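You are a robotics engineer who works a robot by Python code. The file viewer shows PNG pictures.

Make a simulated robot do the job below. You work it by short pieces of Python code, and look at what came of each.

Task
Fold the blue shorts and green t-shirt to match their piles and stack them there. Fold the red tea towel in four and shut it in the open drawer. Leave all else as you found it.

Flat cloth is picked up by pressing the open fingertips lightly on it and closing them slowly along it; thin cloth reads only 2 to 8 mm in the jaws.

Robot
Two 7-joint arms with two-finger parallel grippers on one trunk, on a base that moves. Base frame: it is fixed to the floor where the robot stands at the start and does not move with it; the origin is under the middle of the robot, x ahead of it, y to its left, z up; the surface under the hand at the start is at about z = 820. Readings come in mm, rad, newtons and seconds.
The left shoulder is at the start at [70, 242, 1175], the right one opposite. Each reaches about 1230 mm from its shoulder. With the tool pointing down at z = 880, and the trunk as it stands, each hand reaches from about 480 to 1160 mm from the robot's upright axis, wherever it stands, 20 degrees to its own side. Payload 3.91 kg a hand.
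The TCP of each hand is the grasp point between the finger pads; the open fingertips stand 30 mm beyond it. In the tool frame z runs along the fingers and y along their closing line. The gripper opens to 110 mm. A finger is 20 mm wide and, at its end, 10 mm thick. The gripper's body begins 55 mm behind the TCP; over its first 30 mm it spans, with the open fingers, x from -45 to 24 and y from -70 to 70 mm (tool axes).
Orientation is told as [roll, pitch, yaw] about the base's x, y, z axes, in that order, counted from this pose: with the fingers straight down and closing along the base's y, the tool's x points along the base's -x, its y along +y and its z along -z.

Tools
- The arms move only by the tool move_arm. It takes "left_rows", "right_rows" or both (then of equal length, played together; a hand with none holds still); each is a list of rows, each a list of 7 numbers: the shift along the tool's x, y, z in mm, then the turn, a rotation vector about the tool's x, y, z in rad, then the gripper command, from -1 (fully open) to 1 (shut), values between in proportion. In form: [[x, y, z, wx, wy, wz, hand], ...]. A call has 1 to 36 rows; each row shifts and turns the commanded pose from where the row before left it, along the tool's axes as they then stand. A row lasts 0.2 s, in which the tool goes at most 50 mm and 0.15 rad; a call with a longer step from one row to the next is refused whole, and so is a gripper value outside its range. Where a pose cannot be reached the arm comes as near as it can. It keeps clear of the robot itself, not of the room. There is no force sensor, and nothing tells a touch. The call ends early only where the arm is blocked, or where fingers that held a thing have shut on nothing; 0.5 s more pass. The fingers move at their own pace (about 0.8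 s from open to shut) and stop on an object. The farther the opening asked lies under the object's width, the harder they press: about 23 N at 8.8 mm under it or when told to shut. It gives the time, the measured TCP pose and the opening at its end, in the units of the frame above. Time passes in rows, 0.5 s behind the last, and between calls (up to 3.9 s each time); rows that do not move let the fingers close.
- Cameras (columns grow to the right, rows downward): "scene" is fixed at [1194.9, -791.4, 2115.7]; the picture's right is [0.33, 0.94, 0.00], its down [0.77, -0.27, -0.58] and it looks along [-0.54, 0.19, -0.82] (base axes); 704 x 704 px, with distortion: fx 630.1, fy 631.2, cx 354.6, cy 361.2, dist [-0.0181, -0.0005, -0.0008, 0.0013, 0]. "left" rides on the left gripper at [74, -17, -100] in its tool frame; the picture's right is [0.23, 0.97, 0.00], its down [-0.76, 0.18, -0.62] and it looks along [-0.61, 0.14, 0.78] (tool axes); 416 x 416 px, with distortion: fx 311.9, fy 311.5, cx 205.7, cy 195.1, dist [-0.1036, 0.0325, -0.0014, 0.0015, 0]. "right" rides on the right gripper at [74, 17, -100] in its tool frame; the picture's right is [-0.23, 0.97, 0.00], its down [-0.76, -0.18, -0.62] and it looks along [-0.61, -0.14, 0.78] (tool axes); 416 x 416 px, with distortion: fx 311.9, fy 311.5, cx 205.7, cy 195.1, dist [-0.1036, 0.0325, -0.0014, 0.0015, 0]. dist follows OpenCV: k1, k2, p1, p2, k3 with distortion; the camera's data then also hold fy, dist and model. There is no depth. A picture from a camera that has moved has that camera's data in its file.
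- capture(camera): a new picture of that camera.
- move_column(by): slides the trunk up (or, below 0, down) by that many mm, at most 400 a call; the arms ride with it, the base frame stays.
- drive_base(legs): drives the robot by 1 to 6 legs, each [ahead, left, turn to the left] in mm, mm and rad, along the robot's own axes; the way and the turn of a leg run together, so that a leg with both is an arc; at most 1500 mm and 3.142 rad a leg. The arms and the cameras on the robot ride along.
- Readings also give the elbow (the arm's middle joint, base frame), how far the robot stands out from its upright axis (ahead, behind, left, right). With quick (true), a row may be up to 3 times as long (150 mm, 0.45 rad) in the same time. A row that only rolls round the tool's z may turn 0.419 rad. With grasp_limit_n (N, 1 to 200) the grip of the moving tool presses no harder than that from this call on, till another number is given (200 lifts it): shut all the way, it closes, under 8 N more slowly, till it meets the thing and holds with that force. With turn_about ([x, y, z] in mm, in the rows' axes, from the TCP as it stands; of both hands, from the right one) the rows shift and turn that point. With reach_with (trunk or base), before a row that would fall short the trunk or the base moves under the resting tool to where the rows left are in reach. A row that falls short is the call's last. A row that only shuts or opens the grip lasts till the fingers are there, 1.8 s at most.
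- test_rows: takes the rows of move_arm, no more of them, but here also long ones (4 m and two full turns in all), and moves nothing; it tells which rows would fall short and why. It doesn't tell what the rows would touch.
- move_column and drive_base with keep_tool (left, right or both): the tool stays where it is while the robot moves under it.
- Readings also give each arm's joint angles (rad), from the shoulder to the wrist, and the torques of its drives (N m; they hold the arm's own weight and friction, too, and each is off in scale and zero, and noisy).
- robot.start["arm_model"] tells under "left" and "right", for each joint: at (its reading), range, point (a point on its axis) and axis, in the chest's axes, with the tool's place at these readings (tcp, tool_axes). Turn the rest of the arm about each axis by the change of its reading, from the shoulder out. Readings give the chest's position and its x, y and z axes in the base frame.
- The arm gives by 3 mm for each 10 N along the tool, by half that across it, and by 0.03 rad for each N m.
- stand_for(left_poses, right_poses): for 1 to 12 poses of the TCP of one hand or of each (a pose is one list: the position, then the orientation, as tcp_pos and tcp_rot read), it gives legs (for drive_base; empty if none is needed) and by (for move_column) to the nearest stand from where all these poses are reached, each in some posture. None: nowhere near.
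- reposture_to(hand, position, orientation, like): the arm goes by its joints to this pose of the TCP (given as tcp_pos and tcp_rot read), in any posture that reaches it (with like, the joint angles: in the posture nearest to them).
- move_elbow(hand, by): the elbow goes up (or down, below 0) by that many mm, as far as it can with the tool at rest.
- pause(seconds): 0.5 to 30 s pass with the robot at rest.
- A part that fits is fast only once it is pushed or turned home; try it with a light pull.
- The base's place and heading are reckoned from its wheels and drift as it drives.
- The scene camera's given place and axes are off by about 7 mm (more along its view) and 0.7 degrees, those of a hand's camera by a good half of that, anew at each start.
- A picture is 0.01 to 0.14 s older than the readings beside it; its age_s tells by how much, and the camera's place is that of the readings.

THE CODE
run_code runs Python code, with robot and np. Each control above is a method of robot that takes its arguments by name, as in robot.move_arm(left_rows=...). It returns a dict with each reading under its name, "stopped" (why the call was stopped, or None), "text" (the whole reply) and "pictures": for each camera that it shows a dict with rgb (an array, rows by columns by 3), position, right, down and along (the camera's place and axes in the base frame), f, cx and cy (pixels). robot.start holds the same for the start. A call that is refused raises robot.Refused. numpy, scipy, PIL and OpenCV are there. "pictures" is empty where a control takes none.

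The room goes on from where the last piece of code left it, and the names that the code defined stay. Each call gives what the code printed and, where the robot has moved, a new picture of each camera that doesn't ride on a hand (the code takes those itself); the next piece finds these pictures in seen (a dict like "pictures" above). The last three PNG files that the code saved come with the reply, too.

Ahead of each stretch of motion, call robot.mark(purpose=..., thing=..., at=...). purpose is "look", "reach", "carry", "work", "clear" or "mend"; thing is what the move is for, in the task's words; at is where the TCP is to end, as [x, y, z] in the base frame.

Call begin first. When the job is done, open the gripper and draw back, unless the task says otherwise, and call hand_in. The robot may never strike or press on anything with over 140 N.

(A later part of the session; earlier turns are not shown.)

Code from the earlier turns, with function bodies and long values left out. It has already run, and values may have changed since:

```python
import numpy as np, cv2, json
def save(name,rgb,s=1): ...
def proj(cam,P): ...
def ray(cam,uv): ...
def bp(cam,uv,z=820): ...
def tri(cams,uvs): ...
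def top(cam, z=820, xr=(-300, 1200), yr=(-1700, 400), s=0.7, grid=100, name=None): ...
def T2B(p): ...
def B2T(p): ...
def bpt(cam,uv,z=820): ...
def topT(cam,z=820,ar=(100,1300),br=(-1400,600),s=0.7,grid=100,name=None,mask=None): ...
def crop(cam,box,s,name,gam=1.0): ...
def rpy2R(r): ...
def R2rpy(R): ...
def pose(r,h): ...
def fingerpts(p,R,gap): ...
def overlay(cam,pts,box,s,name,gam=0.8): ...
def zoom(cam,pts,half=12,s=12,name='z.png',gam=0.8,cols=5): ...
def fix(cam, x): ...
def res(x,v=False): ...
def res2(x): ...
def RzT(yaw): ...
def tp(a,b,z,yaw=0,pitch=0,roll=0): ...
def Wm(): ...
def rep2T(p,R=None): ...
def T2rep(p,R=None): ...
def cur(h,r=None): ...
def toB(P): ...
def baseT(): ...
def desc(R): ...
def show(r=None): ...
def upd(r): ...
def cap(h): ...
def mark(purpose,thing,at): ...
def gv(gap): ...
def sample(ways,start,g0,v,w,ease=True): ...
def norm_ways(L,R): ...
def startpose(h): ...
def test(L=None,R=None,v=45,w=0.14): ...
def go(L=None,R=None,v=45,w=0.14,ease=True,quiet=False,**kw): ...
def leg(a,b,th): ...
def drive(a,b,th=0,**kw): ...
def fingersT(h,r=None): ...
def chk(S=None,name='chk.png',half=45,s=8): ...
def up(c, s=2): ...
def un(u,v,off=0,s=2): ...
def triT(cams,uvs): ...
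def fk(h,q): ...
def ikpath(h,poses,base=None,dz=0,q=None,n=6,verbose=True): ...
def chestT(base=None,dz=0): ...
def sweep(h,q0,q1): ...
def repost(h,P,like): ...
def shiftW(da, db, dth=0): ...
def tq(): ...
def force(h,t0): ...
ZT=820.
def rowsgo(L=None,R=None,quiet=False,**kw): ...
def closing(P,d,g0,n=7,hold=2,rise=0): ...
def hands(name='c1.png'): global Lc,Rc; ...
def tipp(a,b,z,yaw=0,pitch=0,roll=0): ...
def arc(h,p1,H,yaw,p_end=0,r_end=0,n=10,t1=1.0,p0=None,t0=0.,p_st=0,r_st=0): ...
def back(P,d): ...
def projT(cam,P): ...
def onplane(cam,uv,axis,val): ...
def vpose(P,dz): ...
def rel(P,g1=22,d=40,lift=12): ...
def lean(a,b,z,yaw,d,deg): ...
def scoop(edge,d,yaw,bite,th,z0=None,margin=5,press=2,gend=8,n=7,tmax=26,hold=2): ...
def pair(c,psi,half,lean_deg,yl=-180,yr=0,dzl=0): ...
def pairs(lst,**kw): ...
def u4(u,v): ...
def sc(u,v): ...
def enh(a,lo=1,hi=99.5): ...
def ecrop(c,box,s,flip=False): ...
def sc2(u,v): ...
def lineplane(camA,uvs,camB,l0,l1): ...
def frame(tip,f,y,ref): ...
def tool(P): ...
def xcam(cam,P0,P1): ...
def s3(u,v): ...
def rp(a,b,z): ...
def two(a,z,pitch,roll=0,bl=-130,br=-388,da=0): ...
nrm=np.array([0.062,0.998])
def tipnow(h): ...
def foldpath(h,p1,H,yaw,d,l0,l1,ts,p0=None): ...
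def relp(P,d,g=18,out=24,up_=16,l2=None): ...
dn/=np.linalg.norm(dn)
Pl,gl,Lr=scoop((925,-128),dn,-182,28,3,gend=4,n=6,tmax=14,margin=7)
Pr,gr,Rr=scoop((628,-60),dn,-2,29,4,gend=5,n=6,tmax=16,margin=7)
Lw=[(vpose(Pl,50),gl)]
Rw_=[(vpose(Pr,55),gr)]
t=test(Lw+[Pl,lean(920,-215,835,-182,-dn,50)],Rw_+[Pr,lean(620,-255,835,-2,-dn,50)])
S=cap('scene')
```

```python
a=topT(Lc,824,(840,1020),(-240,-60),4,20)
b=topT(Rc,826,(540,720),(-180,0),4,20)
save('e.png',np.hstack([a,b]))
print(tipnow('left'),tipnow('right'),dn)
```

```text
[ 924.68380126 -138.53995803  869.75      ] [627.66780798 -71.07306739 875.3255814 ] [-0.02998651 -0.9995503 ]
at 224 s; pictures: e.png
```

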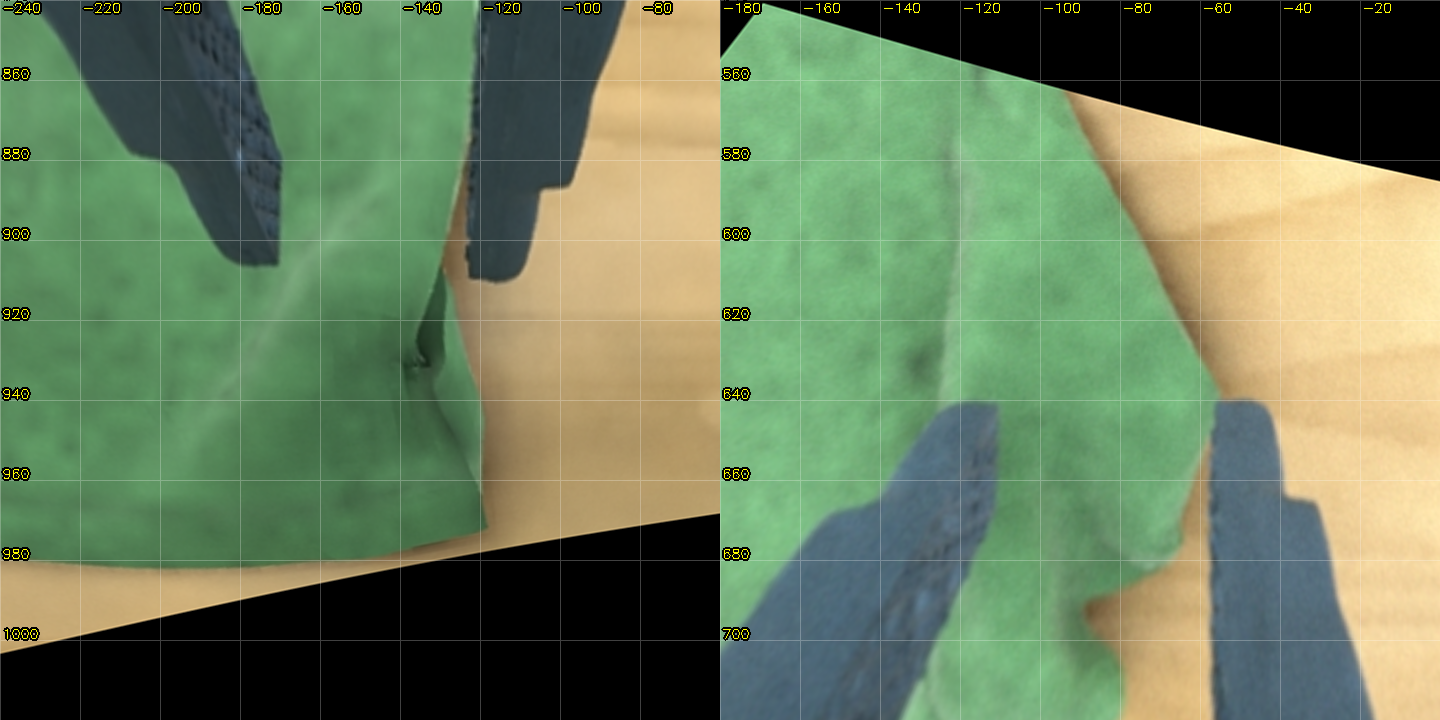

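```python
PL,gL,rL=scoop((946,-120),dn,-182,28,3)
PR,gR,rR=scoop((632,-57),dn,-2,29,4)
mark('reach','green t-shirt',PL[0])
go([(vpose(PL,14),gL),PL],[(vpose(PR,14),gR),PR],v=[22,8],quiet=True)
rowsgo(rL,rR)
hands('hands.png')
print(tipnow('left'),tipnow('right'))
```

```text
t 231.5 stopped None base [ 1.21610e+01 -2.29006e+02  1.10000e-02] chest z 1363.5
left [ 943.7 -137.4  851.8] yaw 178.5 pitch -0.4 roll -11.4 gap 3.0 elbow [ 574.  191. 1236.] q [ 1.33  0.39 -1.8   1.13  1.66 -1.06 -2.48]
right [630.4 -72.  852.6] yaw -1.7 pitch -0.5 roll -14.9 gap 6.2 elbow [ 609. -487. 1238.] q [ 1.36  0.1  -1.96  1.62  1.34 -1.45  1.65]
[ 945.27790038 -144.06998735  820.2       ] [631.24599388 -82.13353717 820.93333333]
at 232 s; pictures: scene, hands.png
```

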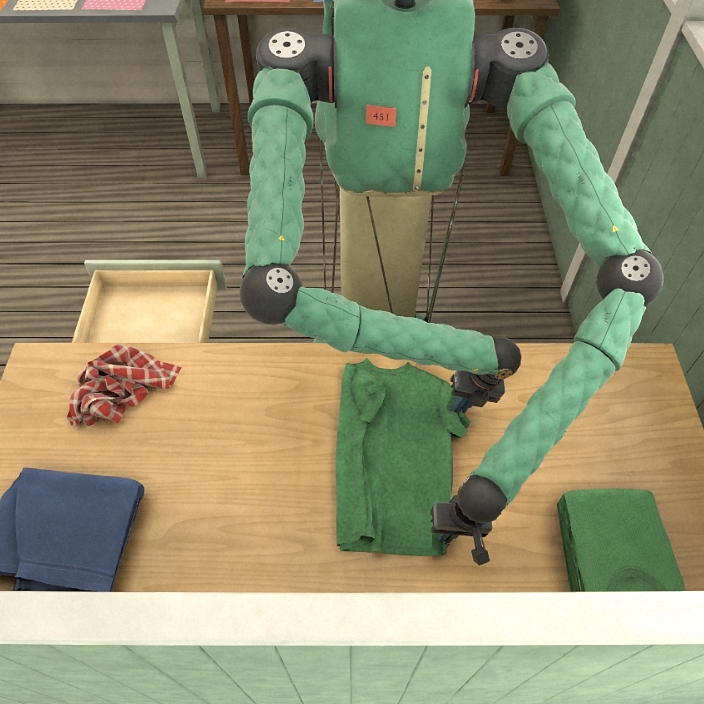

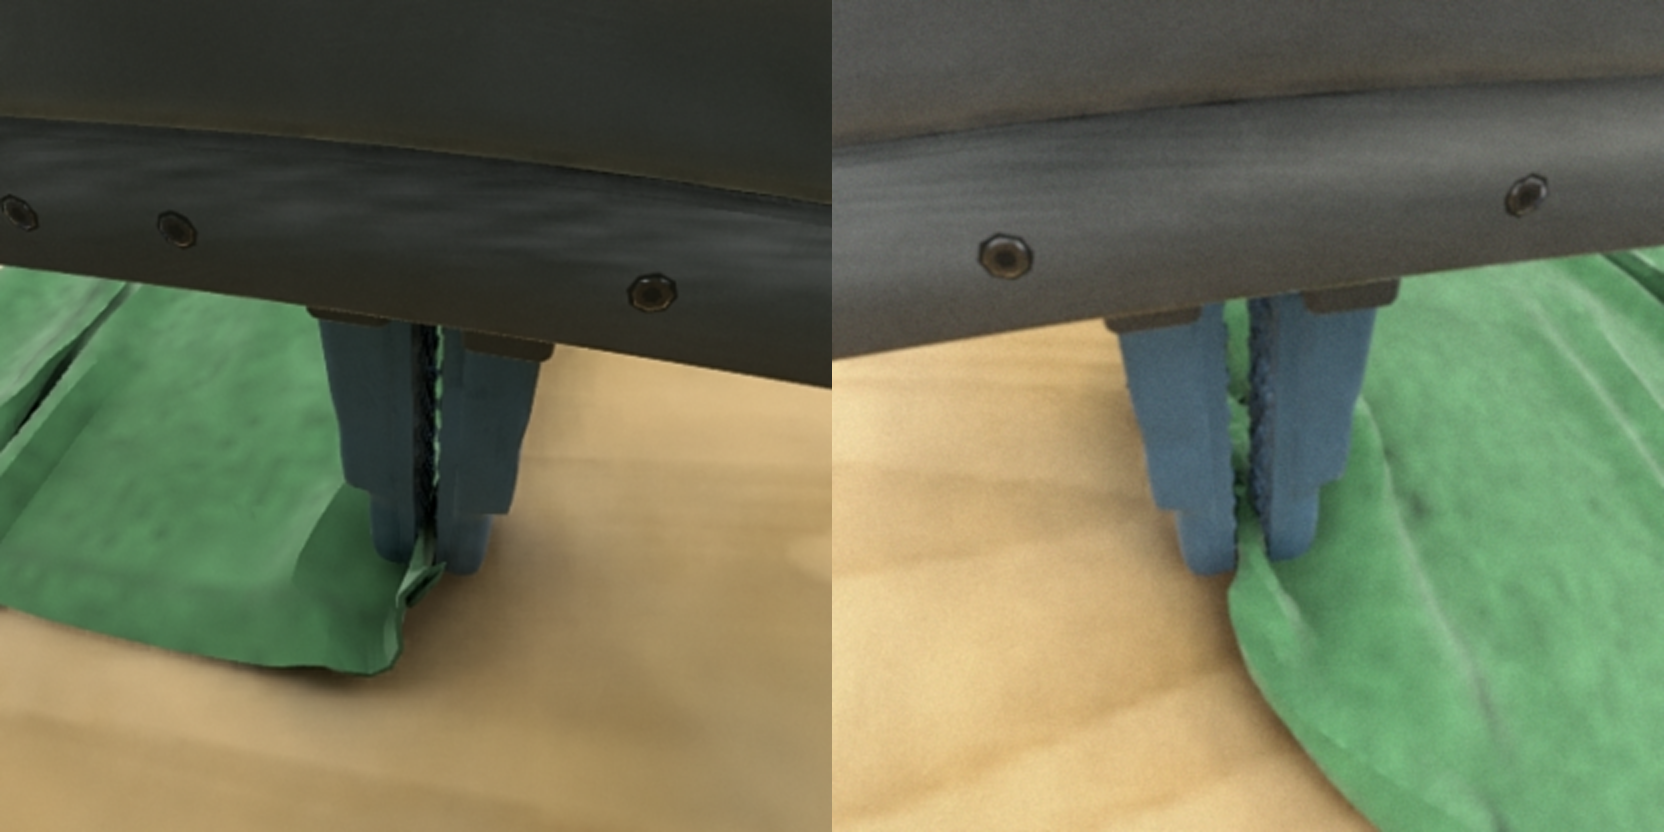

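```python
p0L,p0R=tipnow('left'),tipnow('right')
p1L=np.array([944,-218,834.]);p1R=np.array([628,-255,835.])
ts=np.linspace(0,0.88,10)[1:]
wl=foldpath('left',p1L,28,-182,-dn,-12,48,ts,p0L);wr=foldpath('right',p1R,60,-2,-dn,-14,48,ts,p0R)
t=test(wl,wr,v=22);print(t[:300])
if 'every row' in t:
    mark('work','green t-shirt',wr[-1][0])
    go(wl,wr,v=22,w=0.12)
    S=cap('scene');topT(S,828,(400,1100),(-600,100),1.3,50,name='top.png')
    hands('hands.png')
```

```text
12 rows: every row is in reach
every row is in reach
t 235.1 stopped None base [ 1.20660e+01 -2.29039e+02  1.10000e-02] chest z 1362.9
left [ 941.8 -237.3  866.8] yaw 178.3 pitch 1.0 roll 40.8 gap 3.0 elbow [ 606.  -56. 1257.] q [ 1.41 -0.08 -2.15  0.8   1.39 -1.61 -2.22]
right [ 626.  -269.1  878.7] yaw -1.8 pitch 0.7 roll 40.4 gap 5.2 elbow [ 452. -832. 1199.] q [ 1.17  0.8  -1.76  1.99  1.38 -0.59  1.14]
 err left [-1.7 -2.3  0.3]
 err right [-1.5 -0.7 -0.7]
at 235 s; pictures: scene, top.png, hands.png
```

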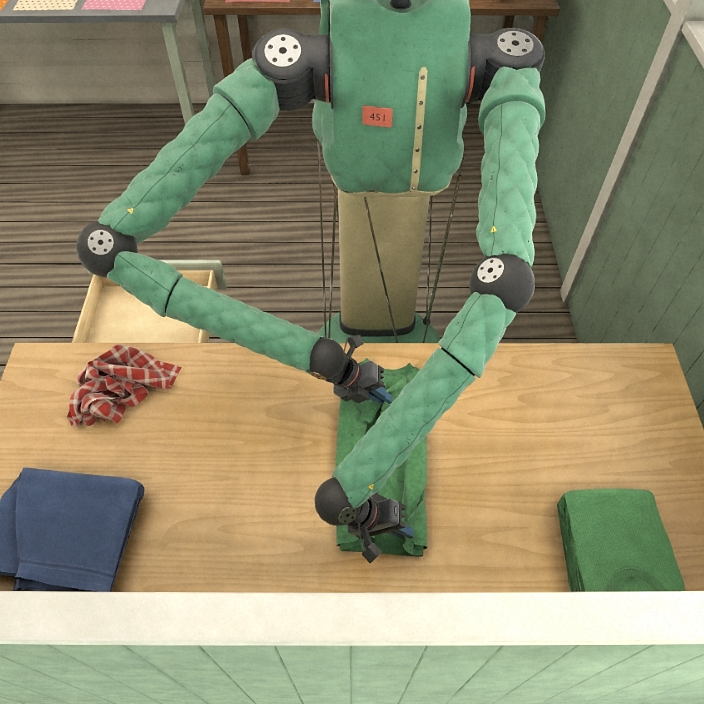

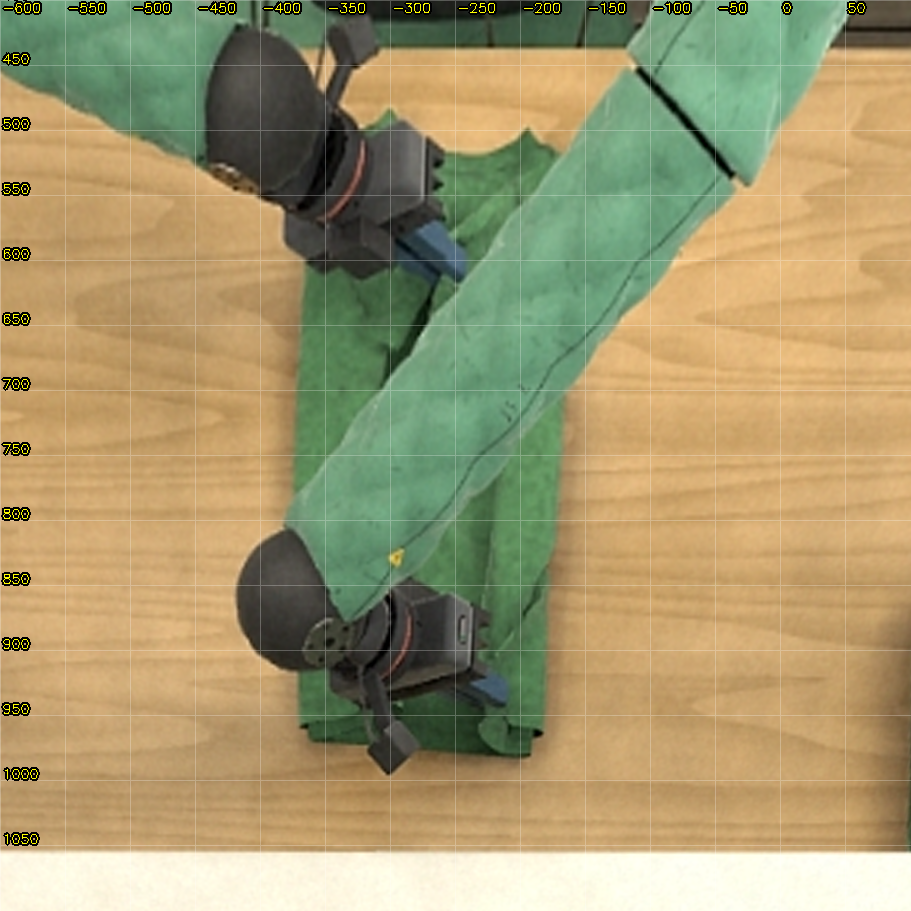

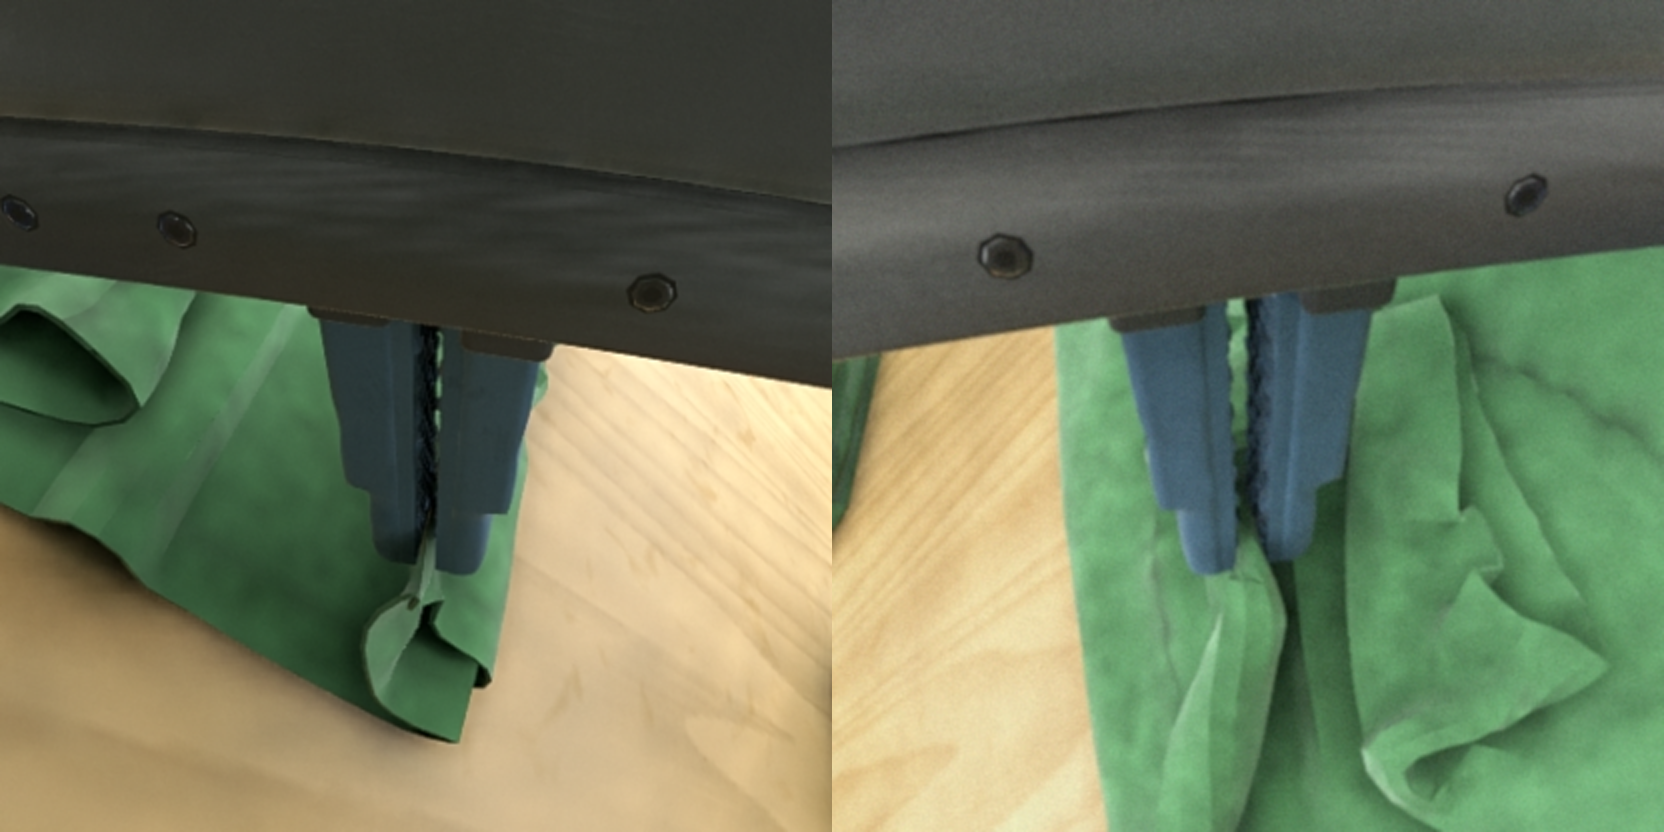

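```python
print(tipnow('left'),tipnow('right'))
EL=lean(944,-215,835,-182,-dn,48);ER=lean(628,-257,837,-2,-dn,48)
wl=[EL];wr=[ER]
go(wl,wr,v=12,quiet=True)
rl=relp(EL,-dn);rr=relp(ER,-dn)
rl.append(((rl[-1][0][0]+[0,-10,45],rl[-1][0][1]),rl[-1][1]));rr.append(((rr[-1][0][0]+[0,-10,45],rr[-1][0][1]),rr[-1][1]))
mark('clear','green t-shirt',rr[-1][0][0])
go(rl,rr,v=[1,12,25])
S=cap('scene');topT(S,828,(400,1100),(-600,100),1.3,50,name='top.png')
hands('hands.png')
```

```text
[ 944.04486933 -215.40418736  843.82294523] [ 628.11397255 -248.93035475  856.59356778]
t 239.7 stopped None base [ 1.20660e+01 -2.29039e+02  1.10000e-02] chest z 1362.9
left [ 941.1 -274.   916.7] yaw 178.6 pitch 1.0 roll 47.9 gap 21.8 elbow [ 600.  -95. 1266.] q [ 1.42 -0.15 -2.12  0.74  1.33 -1.76 -2.24]
right [ 625.4 -313.5  917.9] yaw -1.6 pitch 1.1 roll 47.9 gap 21.5 elbow [ 409. -878. 1216.] q [ 1.16  0.92 -1.72  2.03  1.63 -0.52  0.89]
 err left [-1.5 -2.8  0.6]
 err right [-1.2 -0.2 -0.2]
at 240 s; pictures: scene, top.png, hands.png
```

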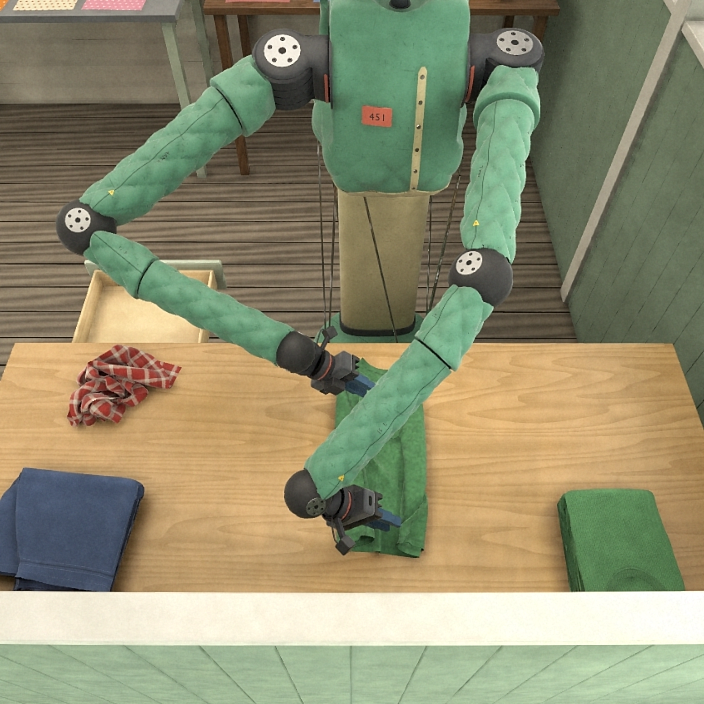

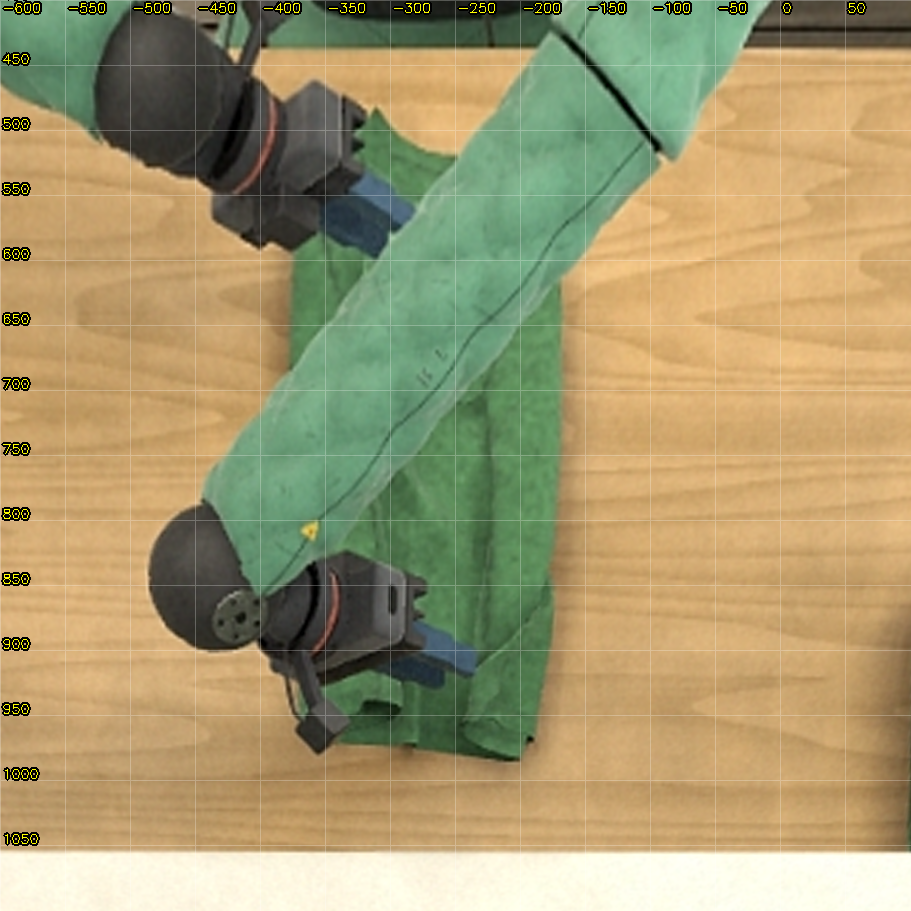

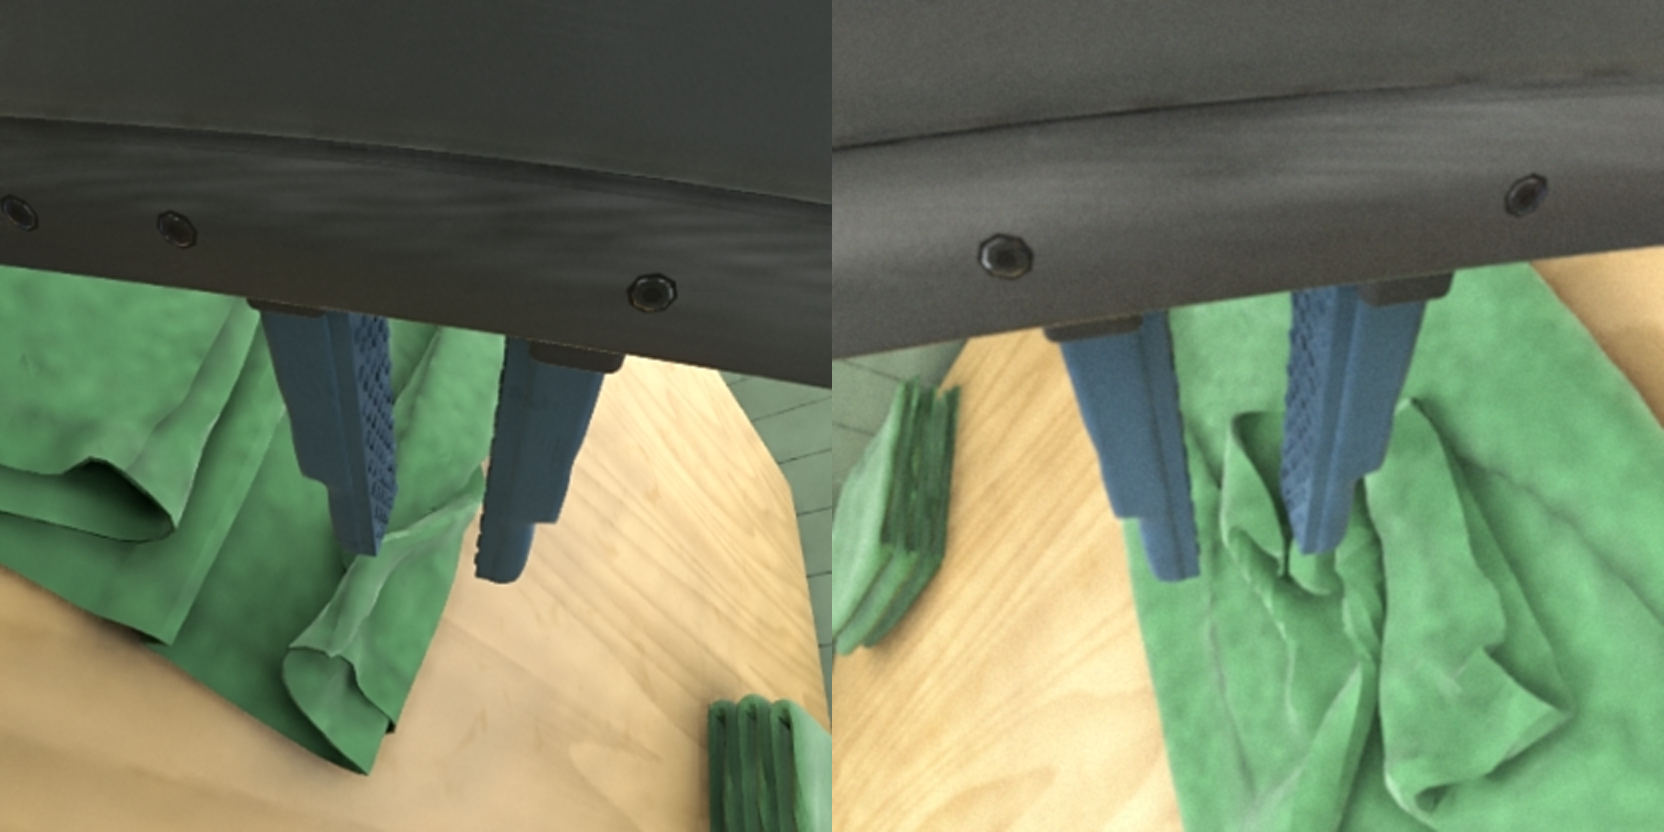

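```python
a=topT(Lc,826,(860,1020),(-380,-160),4,20)
save('e.png',a)
```

```text
at 240 s; pictures: e.png
```

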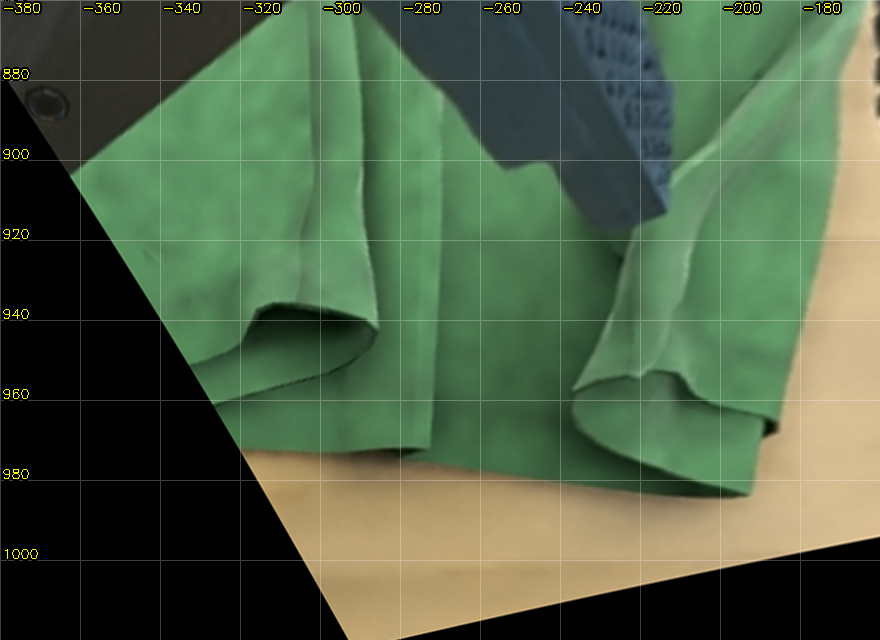

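```python
dh=np.array([-1,-0.0])
PL,gL,rL=scoop((983,-207),dh,-90,42,6,gend=10)
PR,gR,rR=scoop((972,-346),dh,90,42,6,gend=10)
HL=vpose(PL,50);HR=vpose(PR,50)
wl=[(tipp(955,-205,905,-130,0,15),gL),(HL,gL)]
wr=[(tipp(780,-352,915,45,0,22),gR),(HR,gR)]
t=test(wl,wr,v=45);print(t[:600])
ikpath('left',[w[0] for w in wl]);ikpath('right',[w[0] for w in wr])
if t.count('every row')>=2 or ('every row' in t and 'short' not in t):
    mark('reach','green t-shirt',HL[0])
    go(wl,wr,v=45)
    S=cap('scene');topT(S,828,(400,1100),(-600,100),1.3,50,name='top.png')
    hands('hands.png')
```

```text
15 rows: every row is in reach
every row is in reach
left [ 955. -213.  934.] err 0.0 0.00 q [ 1.43  0.17 -1.84  1.01  1.43 -1.45 -1.38] elb [ 616.   71. 1275.] sw 946
left [ 968. -207.  901.] err 0.0 0.00 q [ 1.33  0.19 -1.7   0.89  1.57 -1.37 -0.87] elb [ 605.   82. 1231.] sw 970
right [ 780. -363.  943.] err 0.0 0.00 q [ 1.36  0.76 -1.74  1.72  1.61 -0.96  0.11] elb [ 495. -818. 1269.] sw 735
right [ 957. -346.  901.] err 0.0 0.00 q [ 1.39  0.36 -1.81  1.04  1.65 -1.31 -0.88] elb [ 598. -624. 1260.] sw 940
t 243.2 stopped None base [ 1.20660e+01 -2.29039e+02  1.10000e-02] chest z 1363.7
left [ 966.1 -209.2  901.6] yaw -89.7 pitch -6.3 roll -0.3 gap 45.8 elbow [ 600.   96. 1245.] q [ 1.36  0.22 -1.73  0.96  1.58 -1.36 -0.82]
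right [ 955.4 -346.4  900.1] yaw 89.9 pitch -6.9 roll 0.1 gap 46.5 elbow [ 589. -636. 1264.] q [ 1.39  0.38 -1.79  1.09  1.63 -1.32 -0.86]
 err left [-1.6 -2.2  0.4]
 err right [-1.3 -0.4 -1.1]
at 243 s; pictures: scene, top.png, hands.png
```

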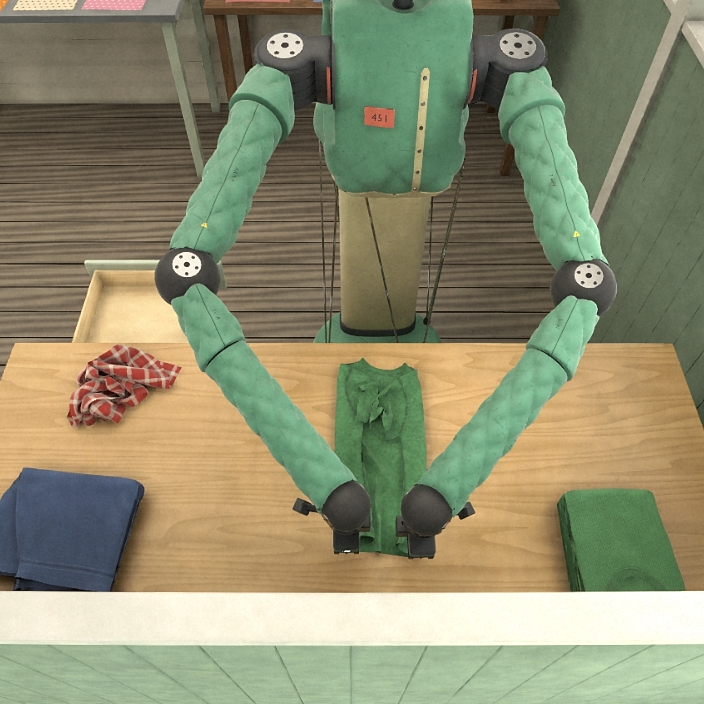

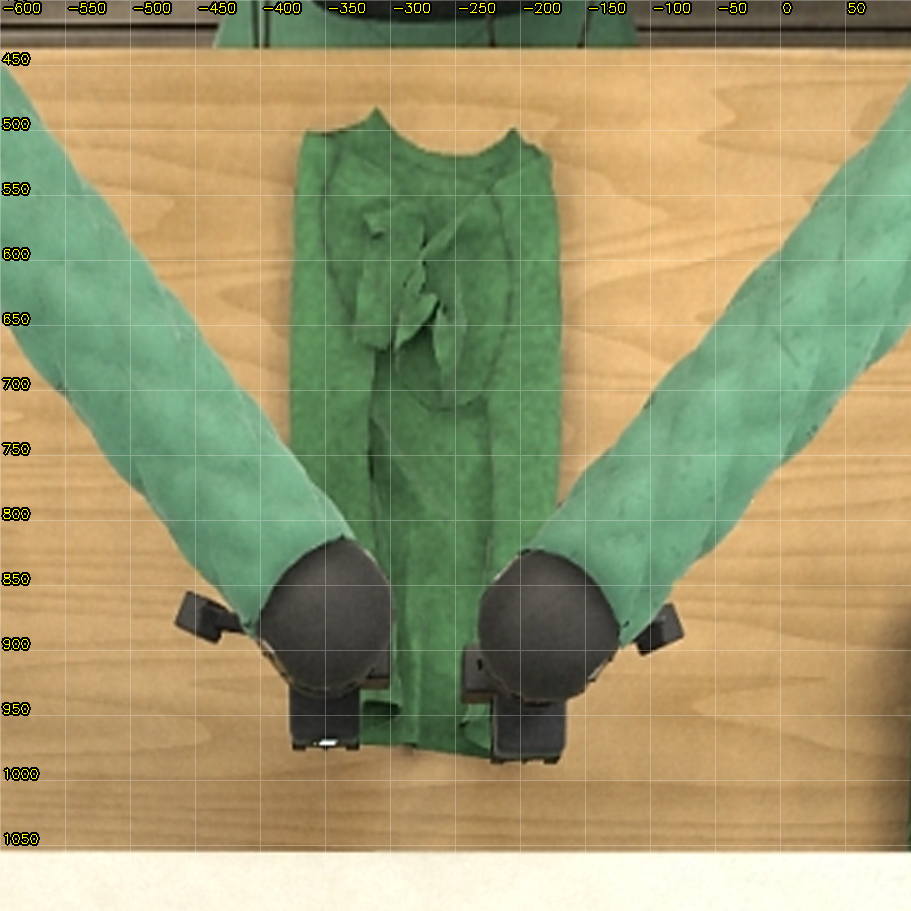

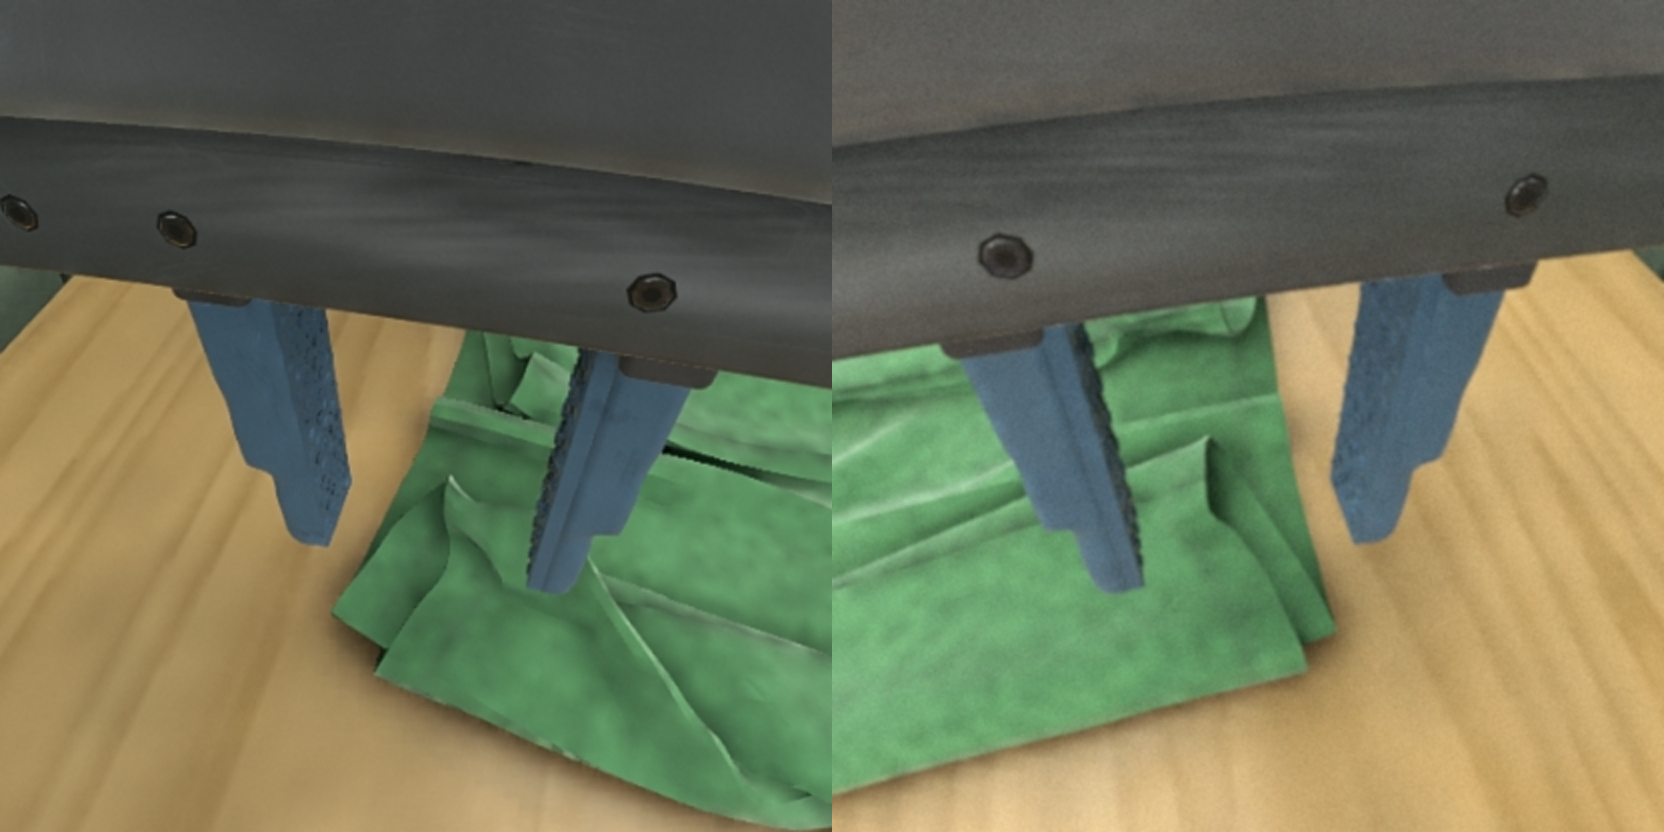

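```python
a=topT(Lc,824,(880,1020),(-300,-150),5,20)
b=topT(Rc,824,(880,1020),(-400,-250),5,20)
save('e.png',np.hstack([b,a]))
```

```text
at 243 s; pictures: e.png
```

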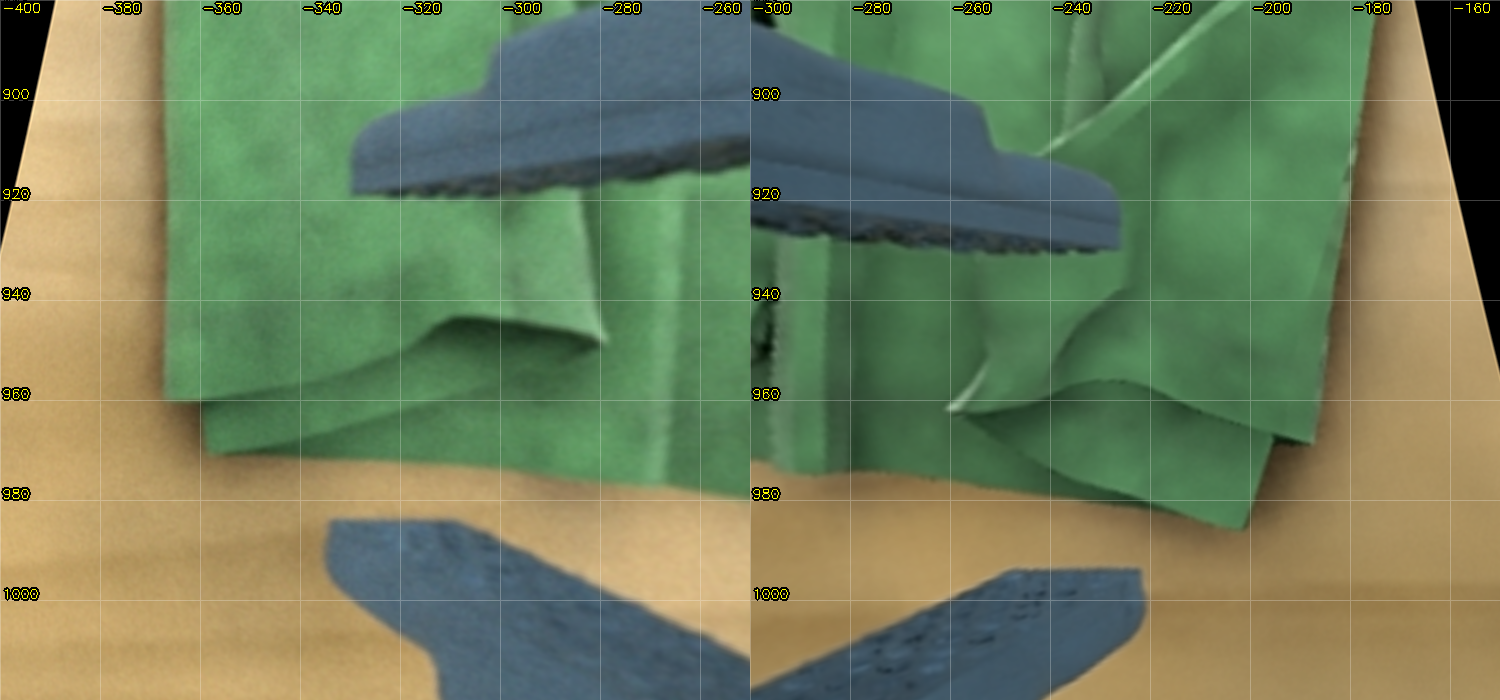

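```python
PL,gL,rL=scoop((986,-205.5),dh,-90,42,6,gend=10)
PR,gR,rR=scoop((972,-346),dh,90,39,6,gend=10)
mark('reach','green t-shirt',PL[0])
go([(vpose(PL,14),gL),PL],[(vpose(PR,14),gR),PR],v=[22,8],quiet=True)
rowsgo(rL,rR)
hands('hands.png')
p0L,p0R=tipnow('left'),tipnow('right');print(p0L,p0R)
p1L=np.array([533,-200,848.]);p1R=np.array([513,-340,846.])
ts=np.linspace(0,1,13)[1:]
wl=foldpath('left',p1L,150,-90,-dh,-20,45,ts,p0L);wr=foldpath('right',p1R,150,90,-dh,-20,45,ts,p0R)
print(test(wl,wr,v=35)[:800])
ikpath('left',wl[-3:]);ikpath('right',wr[-3:])
```

```text
t 251.3 stopped None base [ 1.21610e+01 -2.29006e+02  1.10000e-02] chest z 1364.0
left [ 958.  -207.9  852.5] yaw -89.8 pitch -20.7 roll -0.1 gap 4.5 elbow [ 596.   20. 1201.] q [ 1.27  0.08 -1.67  0.63  1.68 -1.55 -1.02]
right [ 949.5 -345.6  853. ] yaw 89.9 pitch -20.1 roll 0.2 gap 7.0 elbow [ 595. -577. 1222.] q [ 1.31  0.27 -1.76  0.83  1.75 -1.49 -1.02]
[ 948.67822756 -205.5         822.23529412] [ 937.67822756 -346.          822.23529412]
19 rows: every row is in reach
every row is in reach
left [ 544. -200.  946.] err 0.2 0.00 q [ 1.36  0.54 -2.    2.31  0.49 -1.54  0.39] elb [ 552.  267. 1242.] sw 487
left [ 521. -200.  910.] err 0.1 0.00 q [ 1.29  0.51 -2.07  2.31  0.3  -1.6   0.46] elb [ 549.  253. 1208.] sw 490
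left [ 512. -200.  869.] err 0.1 0.00 q [ 1.23  0.47 -2.15  2.26  0.13 -1.64  0.51] elb [ 544.  239. 1176.] sw 511
right [ 525. -340.  944.] err 0.2 0.00 q [ 1.37  0.74 -2.07  2.42  0.39 -1.47  0.36] elb [ 501. -807. 1262.] sw 439
right [ 501. -340.  908.] err 0.1 0.00 q [ 1.28  0.71 -2.14  2.41  0.18 -1.53  0.42] elb [ 498. -796. 1223.] sw 444
right [ 492. -340.  867.] err 0.1 0.00 q [ 1.21  0.68 -2.19  2.35 -0.   -1.57  0.48] elb [ 494. -784. 1189.] sw 469
at 251 s; pictures: scene, hands.png
```

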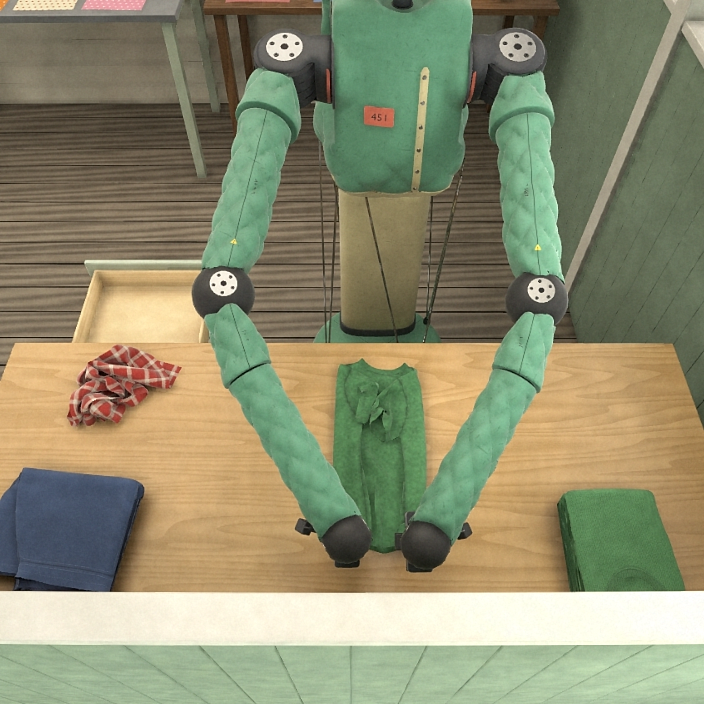

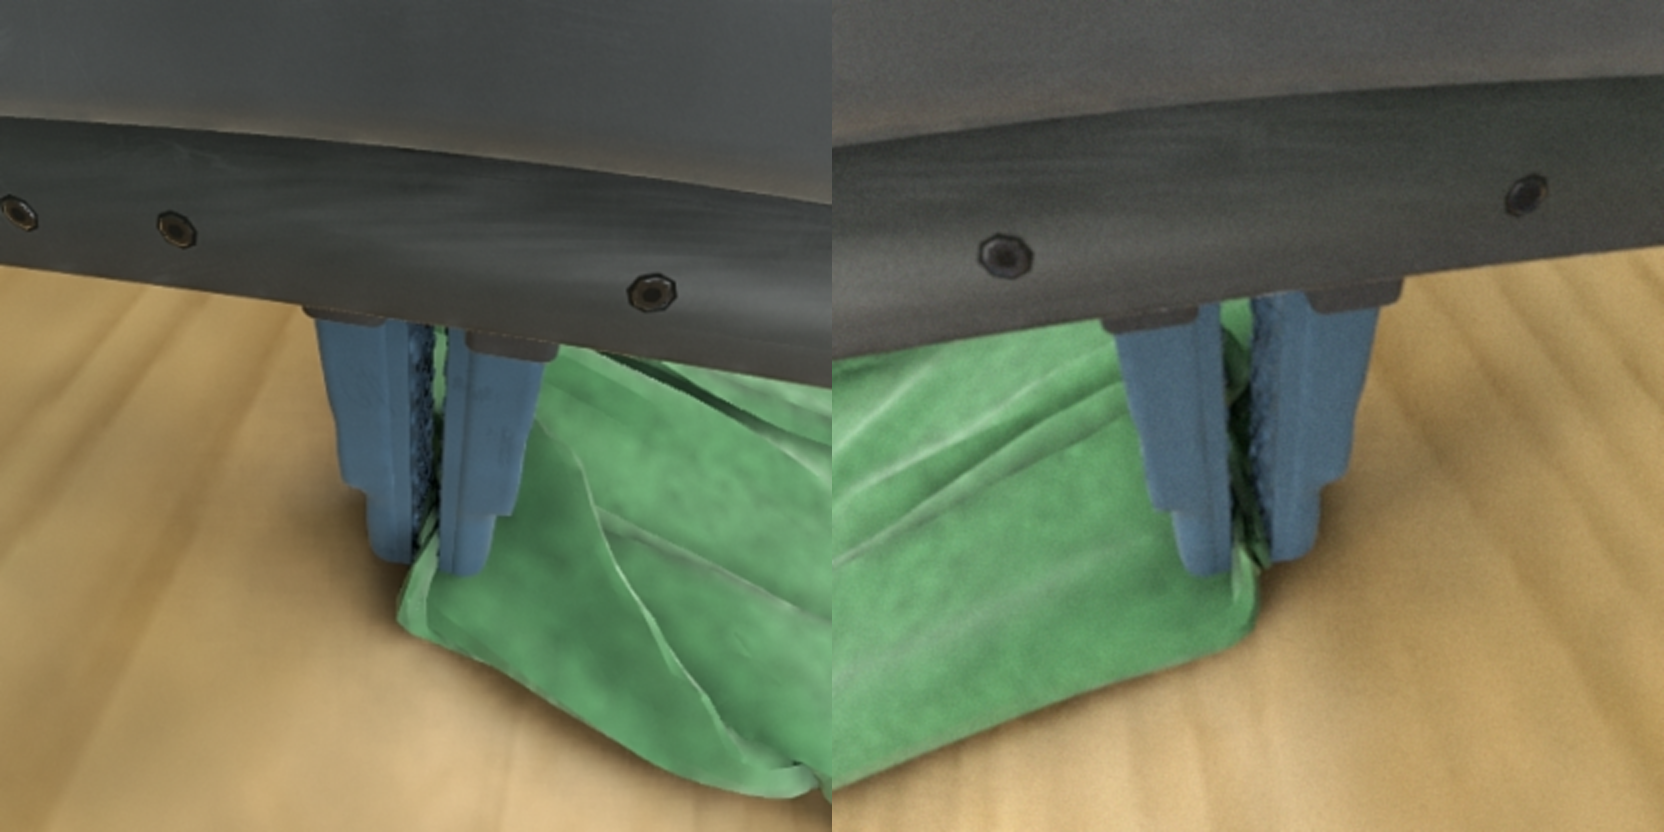

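```python
ts=np.linspace(0,0.92,12)[1:]
wl=foldpath('left',p1L,150,-90,-dh,-20,45,ts,p0L);wr=foldpath('right',p1R,150,90,-dh,-20,45,ts,p0R)
mark('work','green t-shirt',wr[-1][0])
go(wl,wr,v=32)
S=cap('scene');topT(S,830,(400,900),(-500,-50),2,50,name='top.png')
hands('hands.png');print(tipnow('left'),tipnow('right'))
```

```text
t 256.3 stopped None base [ 1.20660e+01 -2.29039e+02  1.10000e-02] chest z 1363.4
left [ 519.1 -200.4  907.2] yaw -89.9 pitch 39.8 roll 0.5 gap 4.0 elbow [ 541.  251. 1210.] q [ 1.29  0.51 -2.08  2.32  0.29 -1.61  0.46]
right [ 499.9 -341.3  905.9] yaw 89.7 pitch 39.6 roll -0.3 gap 4.0 elbow [ 488. -799. 1216.] q [ 1.26  0.71 -2.12  2.41  0.18 -1.56  0.41]
 err left [-1.2 -0.3 -0.7]
 err right [-0.6 -1.2 -0.1]
[ 539.52964795 -200.08639631  884.89876027] [ 519.67102372 -340.09425052  882.93017711]
at 259 s; pictures: scene, top.png, hands.png
```

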